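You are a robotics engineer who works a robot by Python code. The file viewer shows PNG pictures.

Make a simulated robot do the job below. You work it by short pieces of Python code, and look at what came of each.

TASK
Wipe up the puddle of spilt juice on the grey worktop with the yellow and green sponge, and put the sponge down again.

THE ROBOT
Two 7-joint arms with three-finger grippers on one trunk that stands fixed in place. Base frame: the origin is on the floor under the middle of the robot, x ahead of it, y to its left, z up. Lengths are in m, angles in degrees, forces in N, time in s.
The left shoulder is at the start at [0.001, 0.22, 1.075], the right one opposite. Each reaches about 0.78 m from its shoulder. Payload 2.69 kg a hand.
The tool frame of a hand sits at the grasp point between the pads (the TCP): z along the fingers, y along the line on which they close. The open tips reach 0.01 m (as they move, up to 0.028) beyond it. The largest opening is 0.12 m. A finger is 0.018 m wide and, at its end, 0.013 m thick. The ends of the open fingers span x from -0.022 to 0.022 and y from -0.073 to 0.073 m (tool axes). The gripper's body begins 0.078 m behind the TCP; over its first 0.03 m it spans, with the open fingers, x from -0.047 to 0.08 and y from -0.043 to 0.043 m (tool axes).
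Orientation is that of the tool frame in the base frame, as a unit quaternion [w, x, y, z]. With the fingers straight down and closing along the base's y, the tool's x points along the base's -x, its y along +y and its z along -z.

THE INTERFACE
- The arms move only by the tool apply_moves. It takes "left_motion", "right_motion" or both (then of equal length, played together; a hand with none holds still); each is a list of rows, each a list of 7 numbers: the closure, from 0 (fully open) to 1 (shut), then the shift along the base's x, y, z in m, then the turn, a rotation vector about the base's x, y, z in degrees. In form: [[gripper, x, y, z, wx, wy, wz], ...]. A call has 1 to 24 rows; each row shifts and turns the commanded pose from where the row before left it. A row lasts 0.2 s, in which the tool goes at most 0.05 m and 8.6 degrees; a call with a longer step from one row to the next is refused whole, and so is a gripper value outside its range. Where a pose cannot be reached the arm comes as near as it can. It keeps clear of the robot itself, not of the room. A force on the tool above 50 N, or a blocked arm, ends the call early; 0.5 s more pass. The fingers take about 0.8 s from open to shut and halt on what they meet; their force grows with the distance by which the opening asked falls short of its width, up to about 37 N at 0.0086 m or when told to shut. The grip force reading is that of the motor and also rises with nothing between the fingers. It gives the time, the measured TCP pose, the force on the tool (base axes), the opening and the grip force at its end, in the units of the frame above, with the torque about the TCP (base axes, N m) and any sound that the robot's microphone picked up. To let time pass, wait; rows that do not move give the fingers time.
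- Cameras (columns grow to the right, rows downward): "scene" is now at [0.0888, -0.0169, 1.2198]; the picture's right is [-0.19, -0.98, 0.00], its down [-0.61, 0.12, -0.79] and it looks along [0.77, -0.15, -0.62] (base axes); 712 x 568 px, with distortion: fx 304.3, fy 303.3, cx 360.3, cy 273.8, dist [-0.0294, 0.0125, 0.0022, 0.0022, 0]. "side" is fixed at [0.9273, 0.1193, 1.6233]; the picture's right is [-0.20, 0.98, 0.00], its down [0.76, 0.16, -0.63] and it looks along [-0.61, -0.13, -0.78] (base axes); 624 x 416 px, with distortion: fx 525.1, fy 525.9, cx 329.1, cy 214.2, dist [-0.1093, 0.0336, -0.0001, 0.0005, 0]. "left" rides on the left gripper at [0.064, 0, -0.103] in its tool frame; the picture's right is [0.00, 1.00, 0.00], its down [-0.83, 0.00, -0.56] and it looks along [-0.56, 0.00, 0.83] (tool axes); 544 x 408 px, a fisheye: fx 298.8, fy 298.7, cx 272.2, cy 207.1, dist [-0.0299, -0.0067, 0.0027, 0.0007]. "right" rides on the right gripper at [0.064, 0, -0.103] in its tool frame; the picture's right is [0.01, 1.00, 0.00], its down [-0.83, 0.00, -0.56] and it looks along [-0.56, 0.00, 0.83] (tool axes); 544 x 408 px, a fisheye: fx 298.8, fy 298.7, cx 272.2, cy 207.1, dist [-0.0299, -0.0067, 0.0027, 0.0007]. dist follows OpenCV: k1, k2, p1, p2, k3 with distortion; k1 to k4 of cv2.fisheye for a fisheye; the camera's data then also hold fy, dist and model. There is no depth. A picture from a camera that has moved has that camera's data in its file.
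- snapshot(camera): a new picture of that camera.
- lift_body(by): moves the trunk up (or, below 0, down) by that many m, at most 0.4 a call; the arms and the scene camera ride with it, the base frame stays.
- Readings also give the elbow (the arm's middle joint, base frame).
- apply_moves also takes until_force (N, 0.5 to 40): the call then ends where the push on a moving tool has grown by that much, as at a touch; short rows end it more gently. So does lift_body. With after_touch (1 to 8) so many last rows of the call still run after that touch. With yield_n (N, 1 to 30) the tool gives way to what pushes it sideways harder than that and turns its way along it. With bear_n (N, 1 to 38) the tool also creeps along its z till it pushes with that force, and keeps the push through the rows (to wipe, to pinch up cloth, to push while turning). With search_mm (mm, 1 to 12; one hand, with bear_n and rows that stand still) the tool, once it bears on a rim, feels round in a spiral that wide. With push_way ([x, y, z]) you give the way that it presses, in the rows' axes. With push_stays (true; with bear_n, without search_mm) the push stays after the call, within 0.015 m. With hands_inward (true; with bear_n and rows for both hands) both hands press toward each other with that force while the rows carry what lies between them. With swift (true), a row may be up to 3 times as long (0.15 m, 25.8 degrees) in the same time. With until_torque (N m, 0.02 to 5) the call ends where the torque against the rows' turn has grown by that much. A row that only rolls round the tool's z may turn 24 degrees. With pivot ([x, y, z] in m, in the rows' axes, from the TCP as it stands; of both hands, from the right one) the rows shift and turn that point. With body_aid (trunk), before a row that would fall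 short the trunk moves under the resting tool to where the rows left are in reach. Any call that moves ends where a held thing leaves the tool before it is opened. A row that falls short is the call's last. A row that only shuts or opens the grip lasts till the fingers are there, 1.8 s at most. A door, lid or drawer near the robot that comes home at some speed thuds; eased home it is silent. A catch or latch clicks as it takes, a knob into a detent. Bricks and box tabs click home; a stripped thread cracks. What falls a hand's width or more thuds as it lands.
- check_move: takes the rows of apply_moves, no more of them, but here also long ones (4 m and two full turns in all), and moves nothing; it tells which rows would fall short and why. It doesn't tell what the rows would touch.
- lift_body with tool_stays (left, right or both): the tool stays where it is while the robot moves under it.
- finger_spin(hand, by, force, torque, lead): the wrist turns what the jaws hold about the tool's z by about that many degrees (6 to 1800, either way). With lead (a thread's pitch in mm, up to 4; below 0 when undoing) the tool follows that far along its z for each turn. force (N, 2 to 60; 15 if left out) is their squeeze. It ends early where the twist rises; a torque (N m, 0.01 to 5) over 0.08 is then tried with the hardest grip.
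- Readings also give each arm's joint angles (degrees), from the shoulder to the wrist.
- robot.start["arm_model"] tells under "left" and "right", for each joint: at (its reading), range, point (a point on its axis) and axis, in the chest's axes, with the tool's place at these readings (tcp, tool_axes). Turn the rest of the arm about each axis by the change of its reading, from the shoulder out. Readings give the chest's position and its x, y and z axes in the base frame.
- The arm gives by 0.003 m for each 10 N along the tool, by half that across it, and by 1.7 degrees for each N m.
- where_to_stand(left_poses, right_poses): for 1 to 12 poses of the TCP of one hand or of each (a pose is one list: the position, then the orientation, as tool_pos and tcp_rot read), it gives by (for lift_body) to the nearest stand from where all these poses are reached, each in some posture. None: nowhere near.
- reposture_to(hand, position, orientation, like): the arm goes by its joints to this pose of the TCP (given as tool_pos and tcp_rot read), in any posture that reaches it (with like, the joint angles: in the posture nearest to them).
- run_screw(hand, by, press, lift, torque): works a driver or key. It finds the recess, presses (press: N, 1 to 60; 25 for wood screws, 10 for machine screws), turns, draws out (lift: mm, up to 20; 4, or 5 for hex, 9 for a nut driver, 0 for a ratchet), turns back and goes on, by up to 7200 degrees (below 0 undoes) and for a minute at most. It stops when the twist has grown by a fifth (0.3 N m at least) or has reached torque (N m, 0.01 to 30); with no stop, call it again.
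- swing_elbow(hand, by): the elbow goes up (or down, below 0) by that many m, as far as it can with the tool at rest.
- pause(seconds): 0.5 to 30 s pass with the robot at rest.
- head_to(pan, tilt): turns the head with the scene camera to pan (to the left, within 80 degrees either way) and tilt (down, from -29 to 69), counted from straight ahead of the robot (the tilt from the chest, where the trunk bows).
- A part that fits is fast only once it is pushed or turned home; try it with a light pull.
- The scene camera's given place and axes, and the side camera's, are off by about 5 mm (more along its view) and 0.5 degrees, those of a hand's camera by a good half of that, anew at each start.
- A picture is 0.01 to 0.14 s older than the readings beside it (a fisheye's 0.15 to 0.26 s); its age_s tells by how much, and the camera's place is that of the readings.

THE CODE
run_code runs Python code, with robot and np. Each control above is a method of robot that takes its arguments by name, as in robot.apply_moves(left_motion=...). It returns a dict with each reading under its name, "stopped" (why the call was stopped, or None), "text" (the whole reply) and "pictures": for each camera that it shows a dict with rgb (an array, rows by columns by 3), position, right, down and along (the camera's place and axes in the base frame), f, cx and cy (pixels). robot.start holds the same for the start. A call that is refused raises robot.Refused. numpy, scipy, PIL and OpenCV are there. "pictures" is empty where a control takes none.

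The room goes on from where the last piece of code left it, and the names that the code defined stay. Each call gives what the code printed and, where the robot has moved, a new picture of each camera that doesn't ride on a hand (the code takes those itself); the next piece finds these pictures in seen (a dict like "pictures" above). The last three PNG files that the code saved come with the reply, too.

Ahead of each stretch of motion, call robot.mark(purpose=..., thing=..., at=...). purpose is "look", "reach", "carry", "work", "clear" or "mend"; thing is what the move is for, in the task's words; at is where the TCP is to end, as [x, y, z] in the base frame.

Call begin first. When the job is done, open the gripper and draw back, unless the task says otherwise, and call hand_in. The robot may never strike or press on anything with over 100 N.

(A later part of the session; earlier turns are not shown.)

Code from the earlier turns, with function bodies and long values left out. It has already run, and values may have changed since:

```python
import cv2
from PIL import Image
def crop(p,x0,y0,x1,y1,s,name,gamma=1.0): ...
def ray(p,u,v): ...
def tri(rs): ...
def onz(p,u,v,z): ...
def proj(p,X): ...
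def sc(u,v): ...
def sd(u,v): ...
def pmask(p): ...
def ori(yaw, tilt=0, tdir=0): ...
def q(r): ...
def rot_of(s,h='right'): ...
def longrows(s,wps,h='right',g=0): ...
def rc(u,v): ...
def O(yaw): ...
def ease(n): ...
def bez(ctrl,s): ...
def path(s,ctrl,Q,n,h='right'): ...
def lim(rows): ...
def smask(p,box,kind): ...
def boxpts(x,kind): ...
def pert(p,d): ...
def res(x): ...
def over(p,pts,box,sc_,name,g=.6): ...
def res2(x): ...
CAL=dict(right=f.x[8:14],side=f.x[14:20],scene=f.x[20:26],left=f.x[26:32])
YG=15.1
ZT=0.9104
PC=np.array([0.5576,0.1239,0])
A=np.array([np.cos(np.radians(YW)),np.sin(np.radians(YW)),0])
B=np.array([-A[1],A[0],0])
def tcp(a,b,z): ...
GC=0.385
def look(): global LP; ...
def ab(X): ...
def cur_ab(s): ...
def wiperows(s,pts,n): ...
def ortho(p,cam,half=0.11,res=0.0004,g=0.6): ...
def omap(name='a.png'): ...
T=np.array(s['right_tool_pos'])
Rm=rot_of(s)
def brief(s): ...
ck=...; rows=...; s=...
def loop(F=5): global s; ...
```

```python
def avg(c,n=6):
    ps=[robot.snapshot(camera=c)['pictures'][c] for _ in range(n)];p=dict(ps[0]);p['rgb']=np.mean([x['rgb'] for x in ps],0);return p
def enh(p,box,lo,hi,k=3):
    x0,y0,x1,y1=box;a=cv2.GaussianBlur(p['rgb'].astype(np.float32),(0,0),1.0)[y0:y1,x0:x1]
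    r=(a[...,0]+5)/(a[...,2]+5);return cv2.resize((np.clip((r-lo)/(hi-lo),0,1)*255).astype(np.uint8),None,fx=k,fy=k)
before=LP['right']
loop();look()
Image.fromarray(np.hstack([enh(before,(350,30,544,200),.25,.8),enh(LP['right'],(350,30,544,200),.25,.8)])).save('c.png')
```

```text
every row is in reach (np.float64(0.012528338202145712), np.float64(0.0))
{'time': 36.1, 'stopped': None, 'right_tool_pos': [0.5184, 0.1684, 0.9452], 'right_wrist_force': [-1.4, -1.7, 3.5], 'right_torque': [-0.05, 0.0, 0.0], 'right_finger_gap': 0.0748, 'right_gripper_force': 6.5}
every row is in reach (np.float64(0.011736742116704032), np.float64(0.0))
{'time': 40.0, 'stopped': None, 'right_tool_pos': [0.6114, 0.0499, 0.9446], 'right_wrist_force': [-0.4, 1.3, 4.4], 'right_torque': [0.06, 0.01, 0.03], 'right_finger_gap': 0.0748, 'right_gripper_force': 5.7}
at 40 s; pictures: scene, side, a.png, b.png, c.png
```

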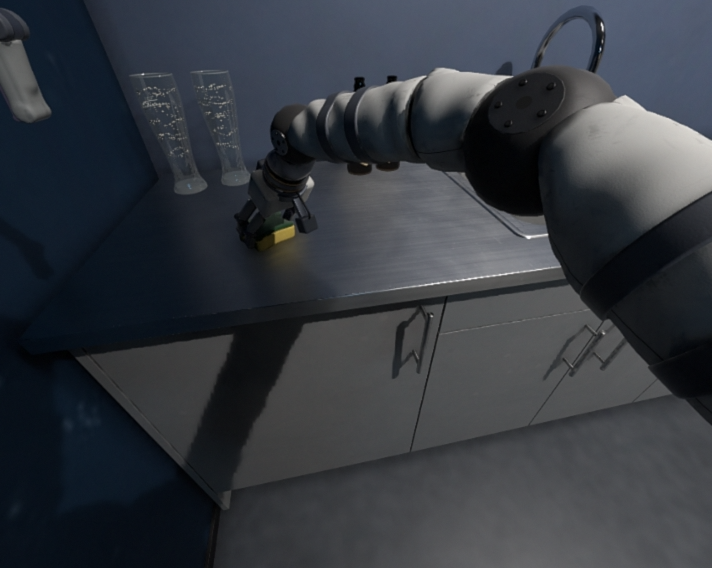

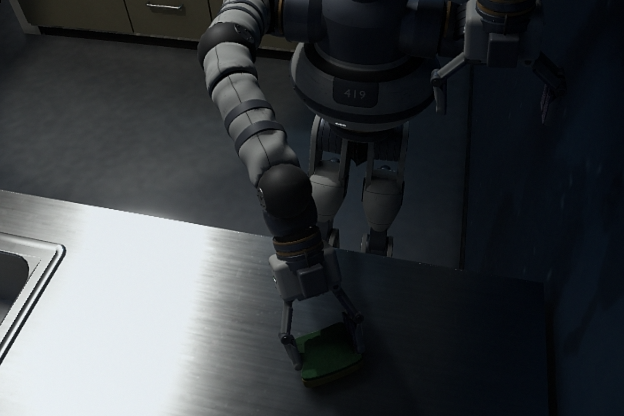

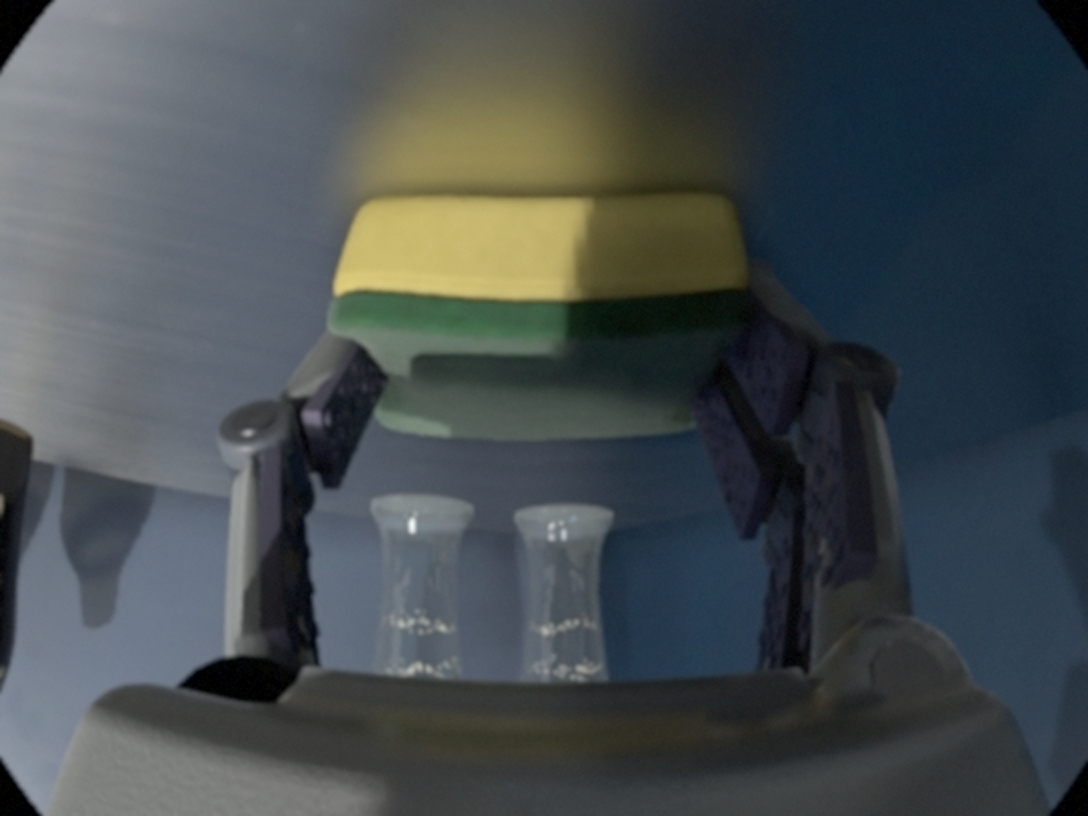

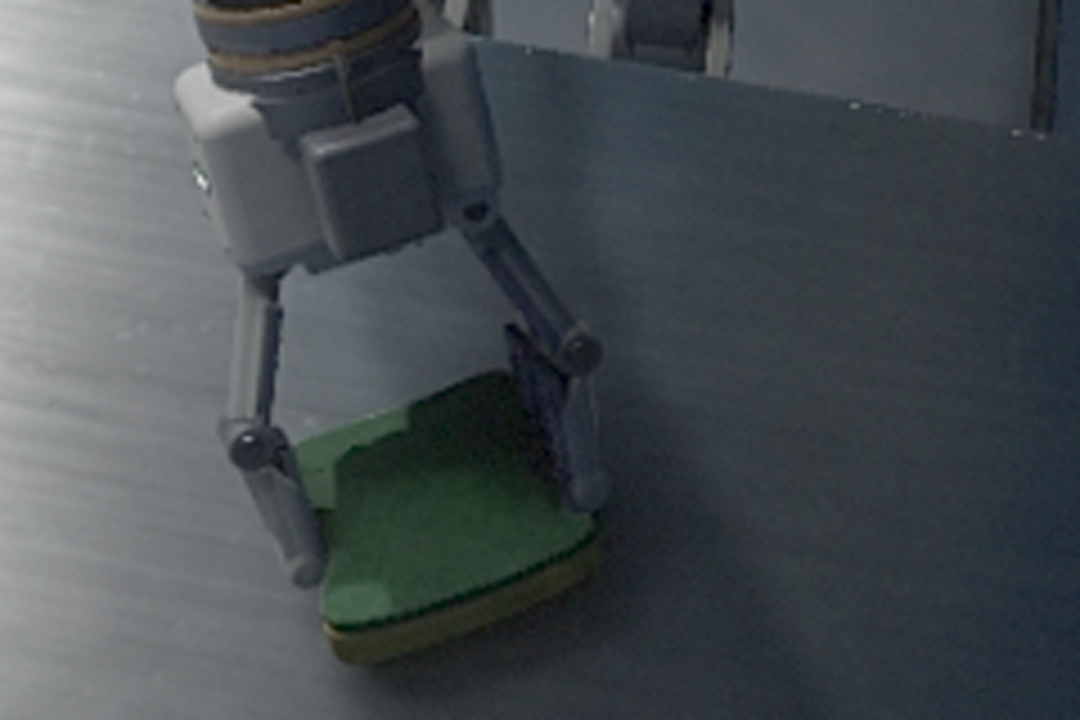

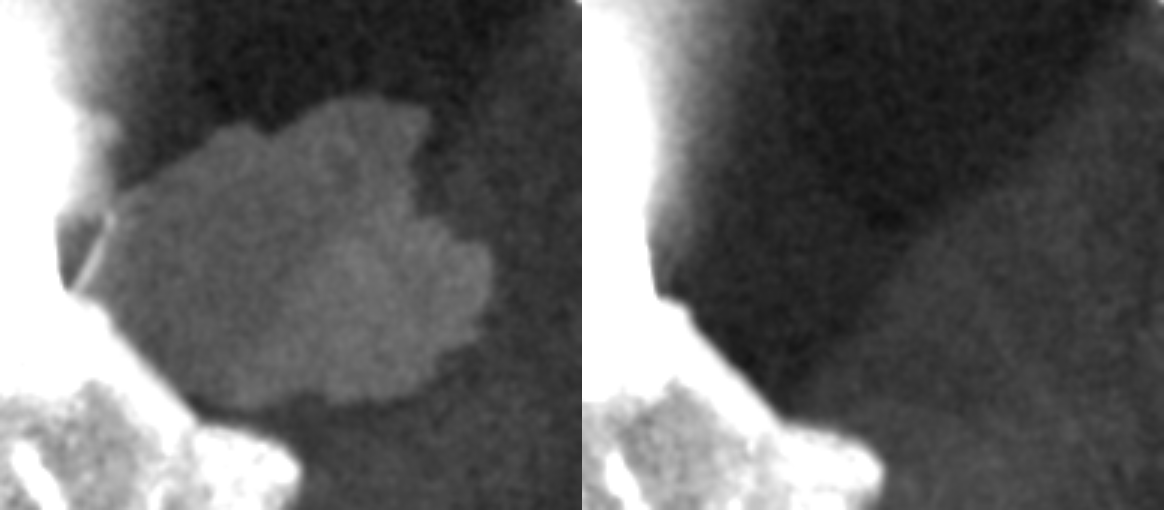

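```python
home=np.array([0.611,-0.057,0.948]);p0=np.array(s['right_tool_pos'])
rows=longrows(s,path(s,[p0+[0,0,0.04],home+[0,0,0.04],home],O(YG),9),g=GC)
ck=robot.check_move(right_motion=rows)['text'];print(ck,lim(rows))
if ck.startswith('every'):
    robot.mark(purpose='carry',thing='yellow and green sponge',at=home.tolist())
    s=robot.apply_moves(right_motion=rows);print(s['text'])
look();crop(LP['left'],0,0,544,408,2,'c.png',0.6)
```

```text
every row is in reach (np.float64(0.024160309329250364), np.float64(2.692798995161504))
time: 42.4
left_tool_pos: [0.3659, 0.2229, 1.1908]
left_tcp_rot: [0.0, -0.001, 0.998, 0.07]
left_wrist_force: [-0.3, -0.1, 0.3]
left_torque: [-0.01, 0.02, 0.0]
left_finger_gap: 0.1201
left_gripper_force: 0.1
left_joint angles: [165.5, 17.1, 36.5, 68.3, -34.2, -105.1, 23.7]
left_elbow: [0.1291, 0.2903, 1.331]
right_tool_pos: [0.6102, -0.0584, 0.9472]
right_tcp_rot: [0.315, -0.124, 0.94, 0.039]
right_wrist_force: [0.3, 1.1, 3.9]
right_torque: [0.01, -0.08, 0.06]
right_finger_gap: 0.0748
right_gripper_force: 5.3
right_joint angles: [129.7, 2.4, 33.7, 65.9, -52.5, -31.8, 31.3]
right_elbow: [0.2575, -0.2174, 1.21]
right joints allow a turn about the tool's z of: [190.0, -210.0]
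trunk travel left (down, up): [-0.437, 0.0]
chest position: [-0.0176, -0.0, 1.0777]
chest axes: [[0.9921, 0.0, -0.1254], [0.0, 1.0, 0.0], [0.1254, 0.0, 0.9921]]
head pan, tilt: [-10.9, 38.2]
at 42 s; pictures: scene, side, a.png, b.png, c.png
```

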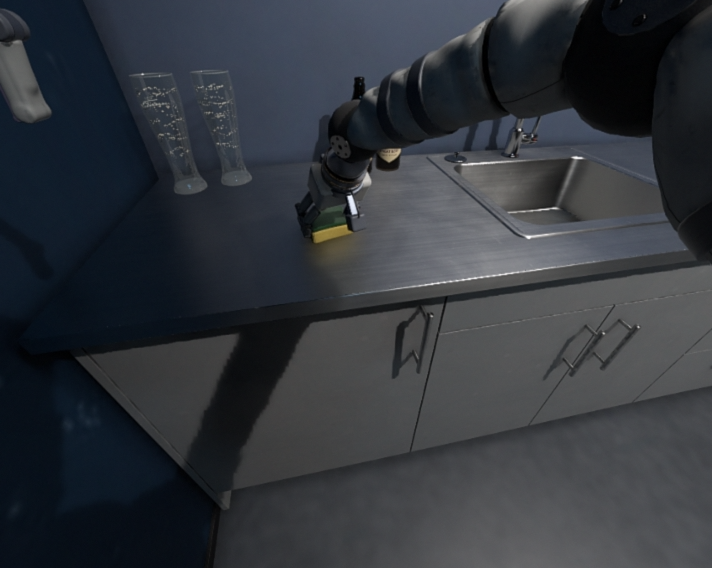

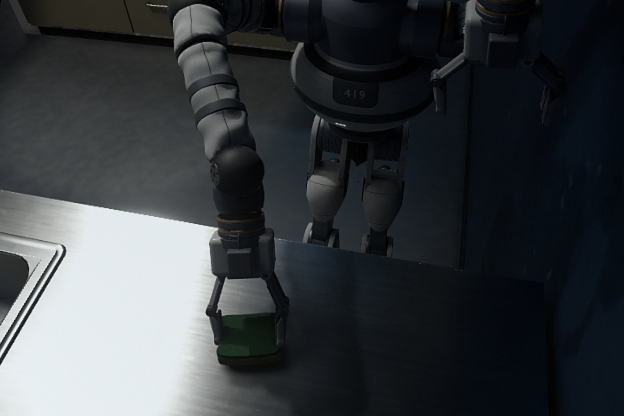

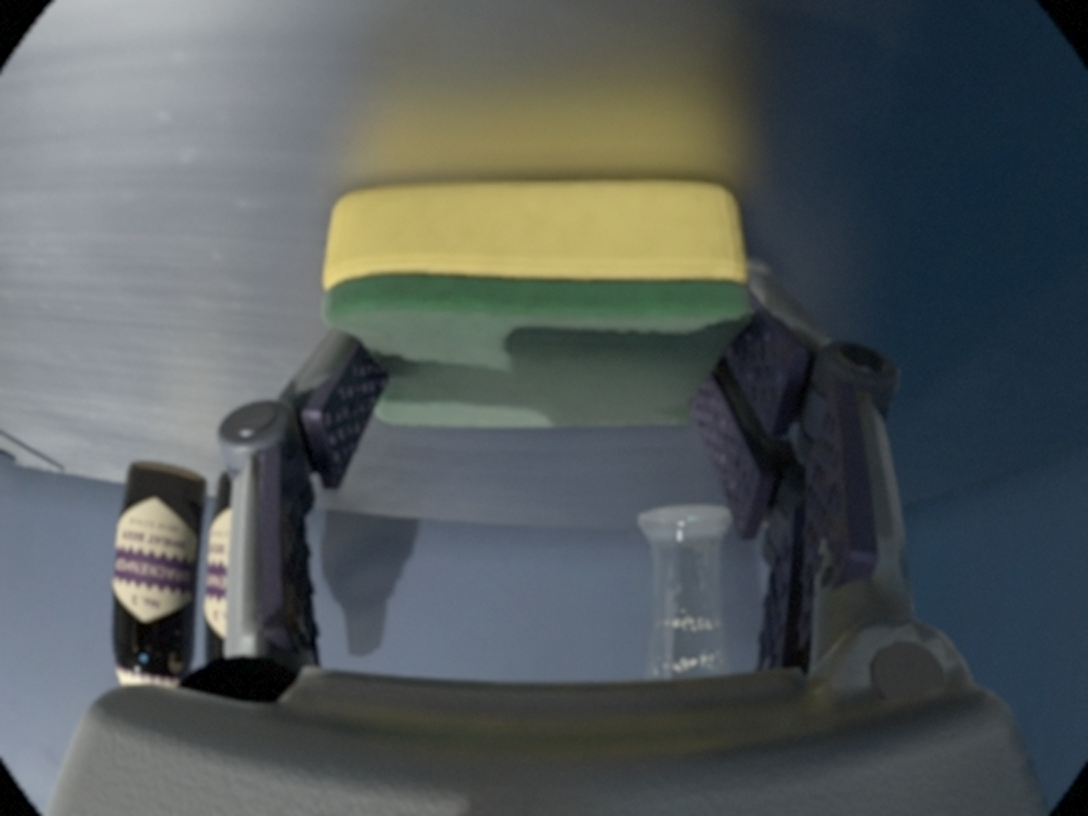

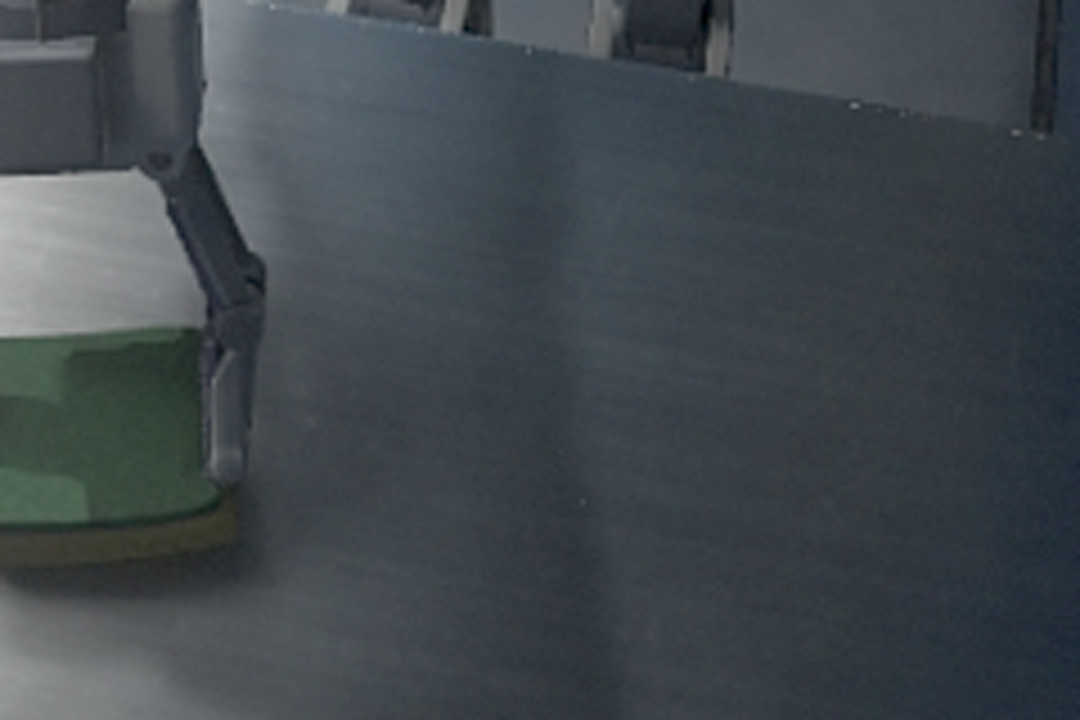

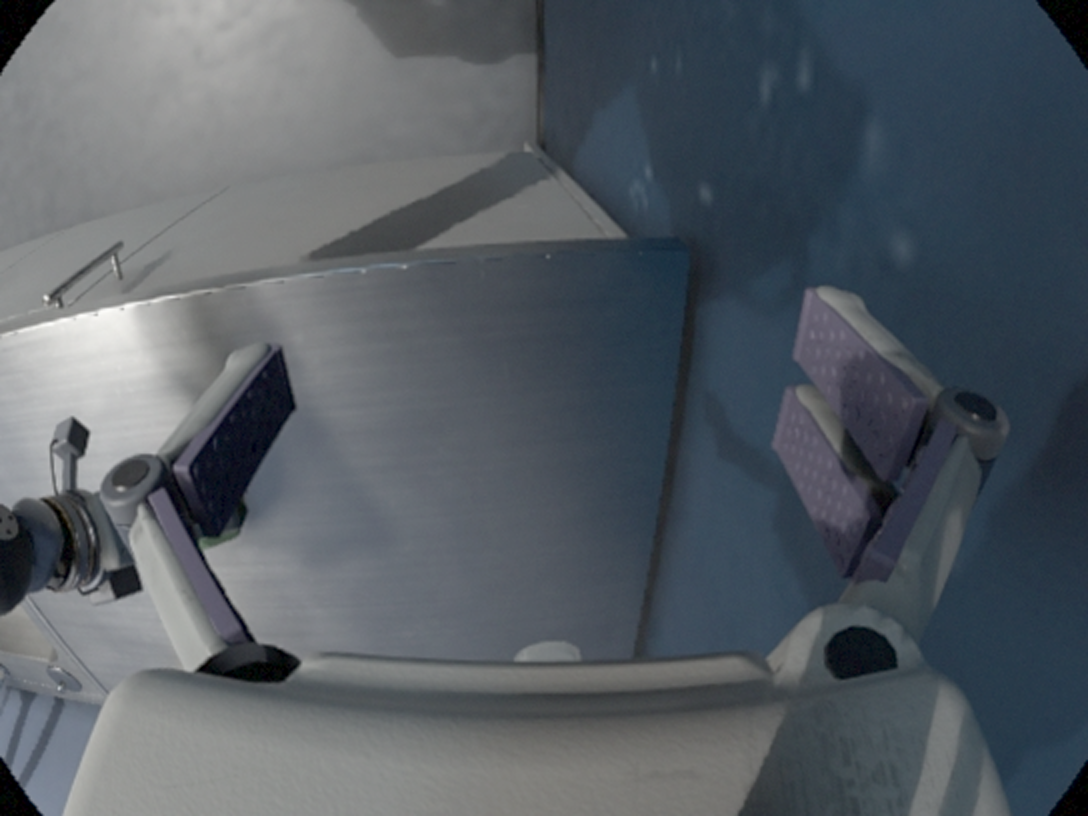

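```python
AV={c:avg(c,4) for c in ['side','scene','right','left']}
print(AV['side']['rgb'][349:354,357:362].round(0).reshape(5,-1));print(LP['side']['rgb'][349:354,357:362].reshape(5,-1))
print(onz(pert(AV['side'],CAL['side']),359,351,ZT))
Image.fromarray(np.vstack([np.hstack([ortho(dict(AV[c],rgb=AV[c]['rgb'].astype(np.uint8)),c) for c in cc]) for cc in [('right','left'),('side','scene')]])).save('a.png')
Image.fromarray(enh(AV['right'],(350,60,544,260),.25,.9,4)).save('b.png')
```

```text
[[13. 16. 21. 14. 18. 22. 15. 18. 22. 15. 18. 22. 16. 20. 23.]
 [12. 15. 18. 12. 16. 19. 14. 18. 22. 14. 17. 20. 14. 18. 21.]
 [14. 17. 20. 14. 18. 20. 26. 29. 33. 15. 18. 22. 15. 19. 22.]
 [14. 17. 20. 13. 17. 20. 15. 18. 22. 13. 17. 20. 15. 19. 23.]
 [12. 16. 19. 12. 16. 20. 13. 16. 20. 14. 18. 21. 15. 19. 22.]]
[[13 17 21 14 18 22 13 17 21 15 18 22 17 20 23]
 [13 16 21 12 16 20 15 18 22 14 18 21 14 18 21]
 [13 17 21 13 17 20 26 30 33 14 18 22 15 19 23]
 [13 18 20 13 17 20 15 19 22 12 16 20 13 18 22]
 [12 16 19 11 16 18 13 17 20 14 18 21 14 18 22]]
[0.5984 0.102  0.9104]
at 42 s; pictures: a.png, b.png
```

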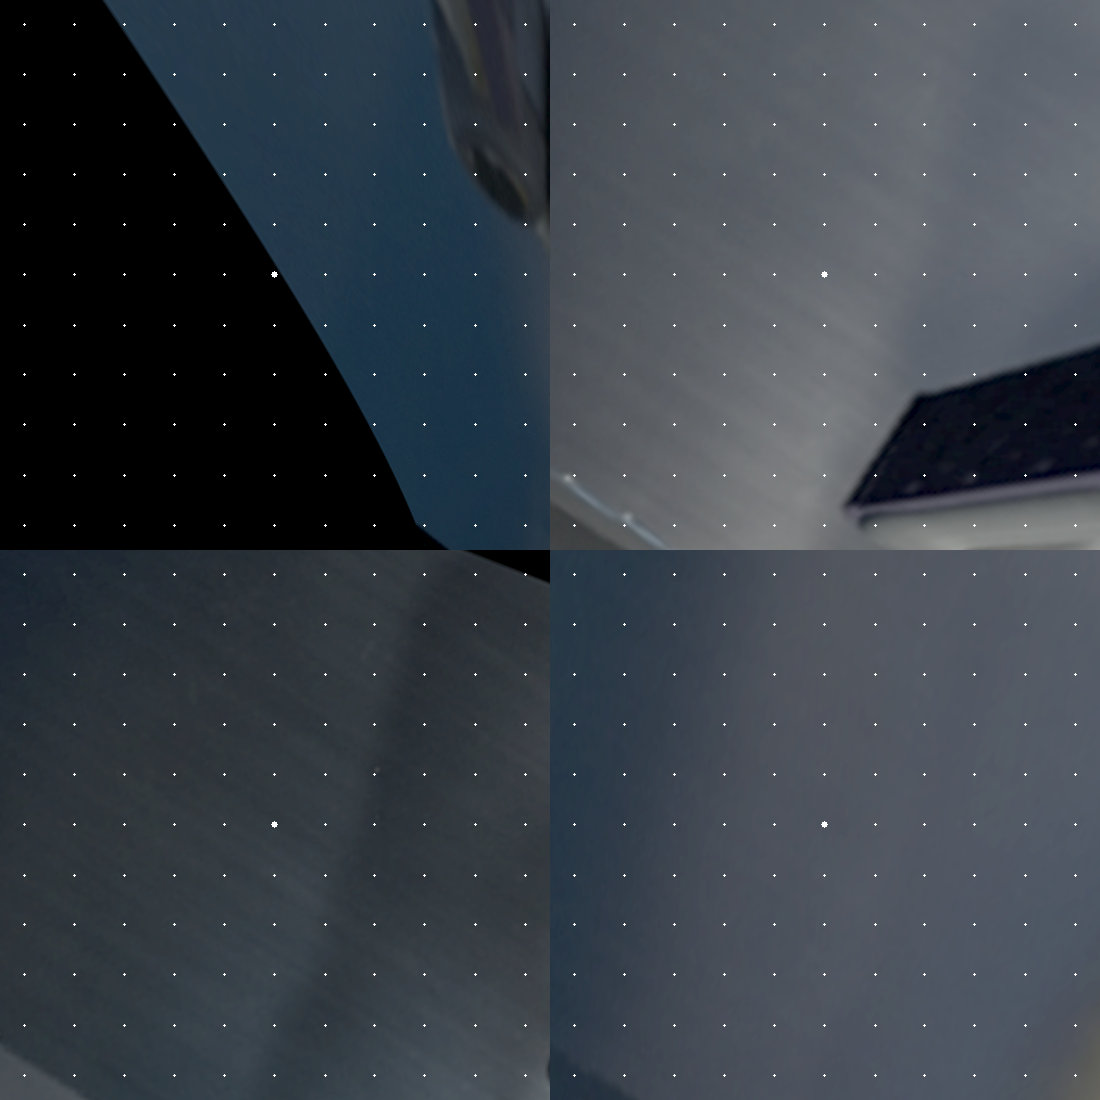

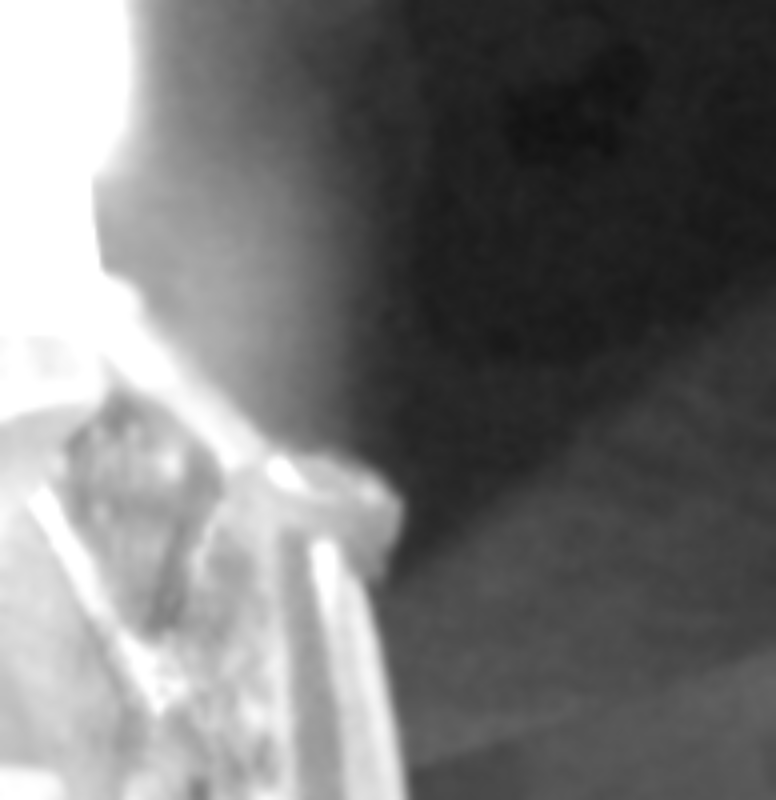

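```python
p0=np.array(s['right_tool_pos']);end=np.array([0.52,-0.10,1.08])
rows=[[0,0,0,0,0,0,0]]+longrows(s,path(s,[p0+[-0.025,-0.007,0.08],end],O(YG),7))
ck=robot.check_move(right_motion=rows)['text'];print(ck,lim(rows))
if ck.startswith('every'):
    robot.mark(purpose='clear',thing='yellow and green sponge',at=end.tolist())
    s=robot.apply_moves(right_motion=rows);print(s['text'])
look();crop(LP['side'],170,240,470,400,4,'b.png',0.55);crop(LP['scene'],100,60,440,320,3.5,'c.png',0.6)
```

```text
every row is in reach (np.float64(0.03227859336918916), np.float64(0.06227179863242013))
time: 45.1
left_tool_pos: [0.3663, 0.2229, 1.1908]
left_tcp_rot: [0.0, -0.001, 0.998, 0.07]
left_wrist_force: [0.1, -0.3, 0.2]
left_torque: [-0.03, -0.01, 0.01]
left_finger_gap: 0.1201
left_gripper_force: 0.0
left_joint angles: [165.1, 17.1, 36.4, 68.2, -34.2, -105.0, 23.6]
left_elbow: [0.1283, 0.2892, 1.3275]
right_tool_pos: [0.5199, -0.1007, 1.0811]
right_tcp_rot: [0.315, -0.124, 0.94, 0.042]
right_wrist_force: [-0.1, 0.4, 0.6]
right_torque: [0.02, 0.02, -0.02]
right_finger_gap: 0.1199
right_gripper_force: 0.1
right_joint angles: [154.8, 16.2, 37.7, 89.2, -52.1, -41.4, 33.2]
right_elbow: [0.1747, -0.2845, 1.3051]
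right joints allow a turn about the tool's z of: [190.0, -210.0]
trunk travel left (down, up): [-0.437, 0.0]
chest position: [-0.0179, 0.0001, 1.0782]
chest axes: [[0.9926, 0.0, -0.1218], [0.0, 1.0, -0.0001], [0.1218, 0.0001, 0.9926]]
head pan, tilt: [-10.9, 38.2]
at 45 s; pictures: scene, side, a.png, b.png, c.png
```

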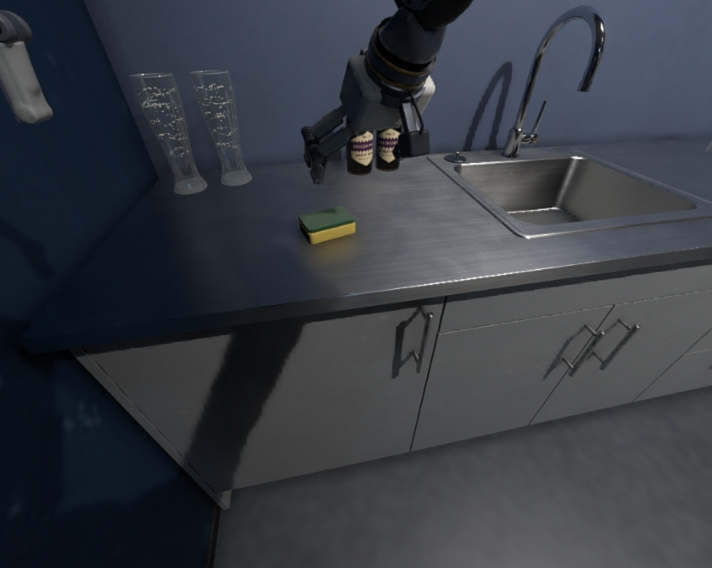

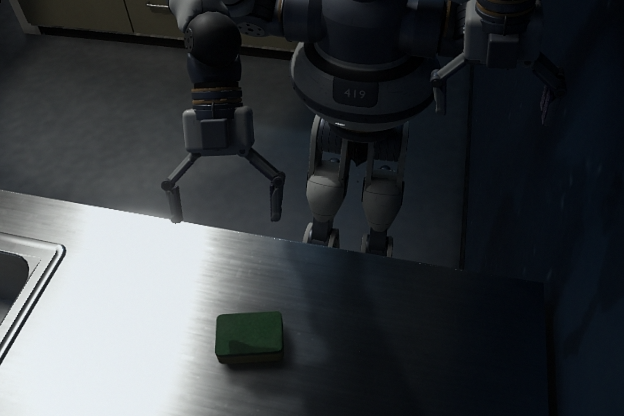

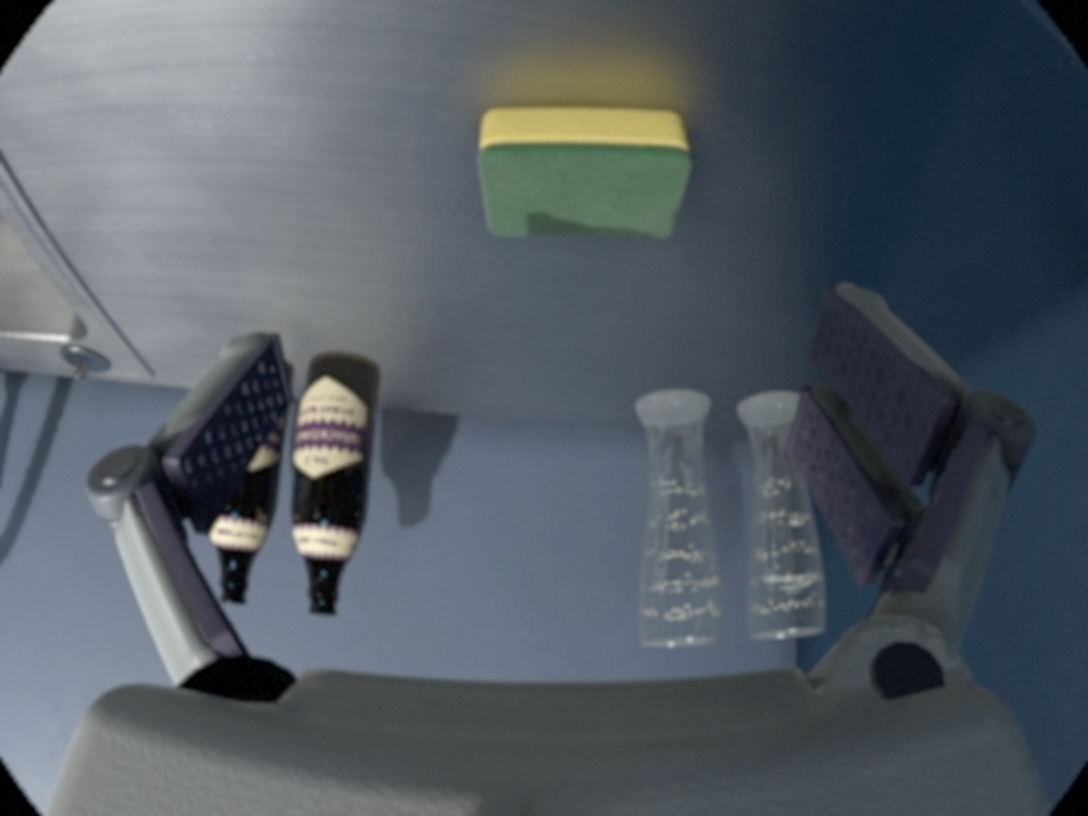

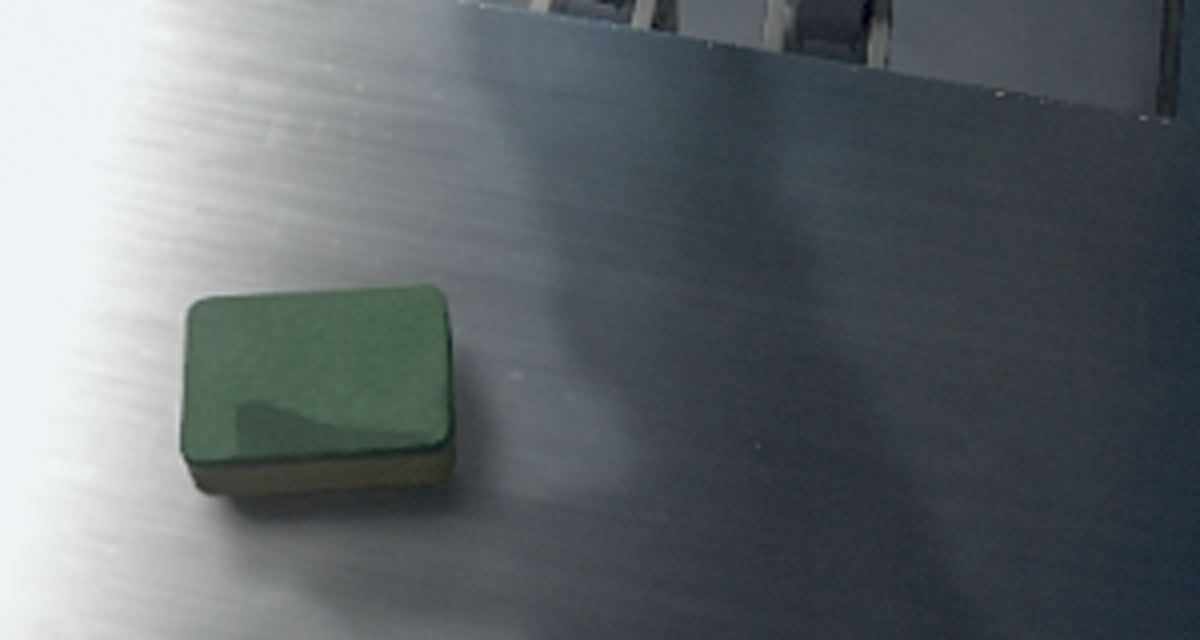

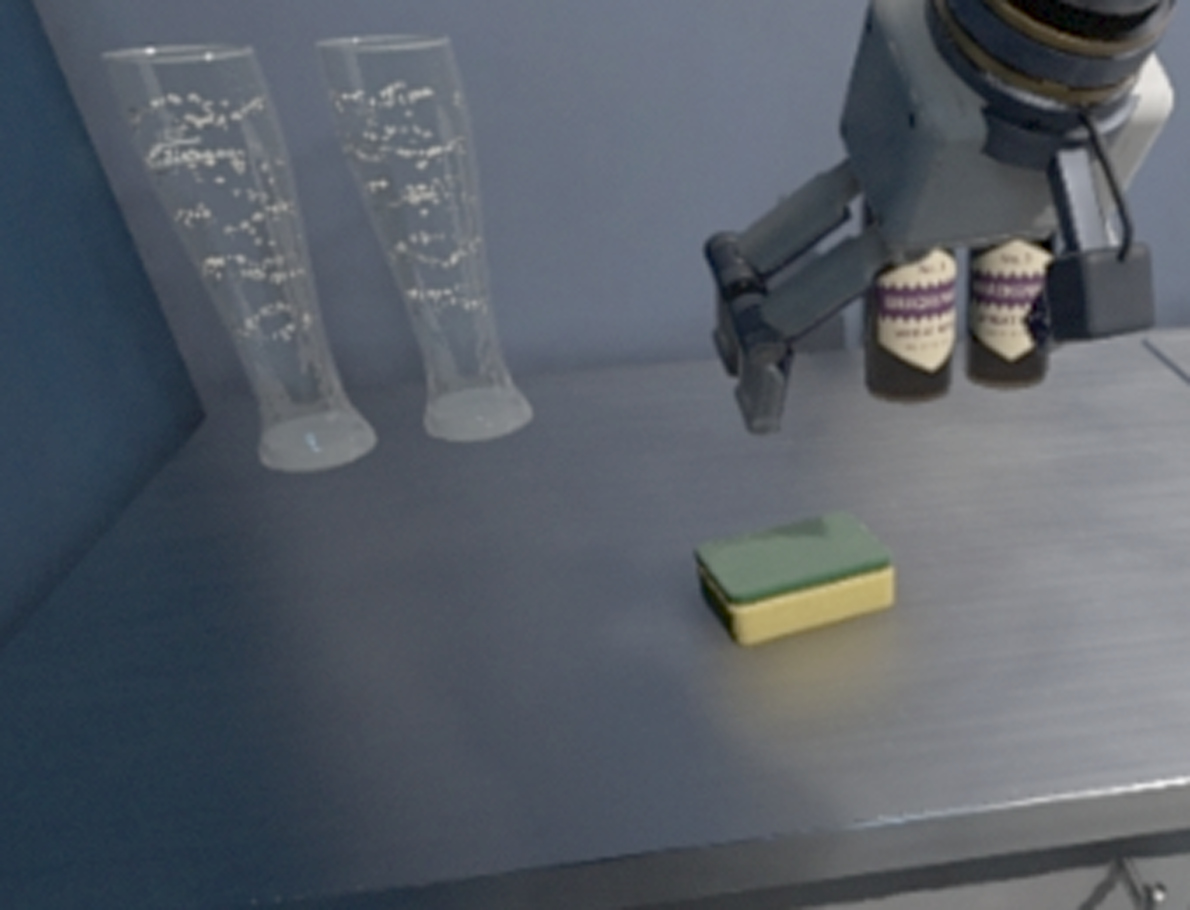

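Request:
hand_in()

```text
Handed in.
```

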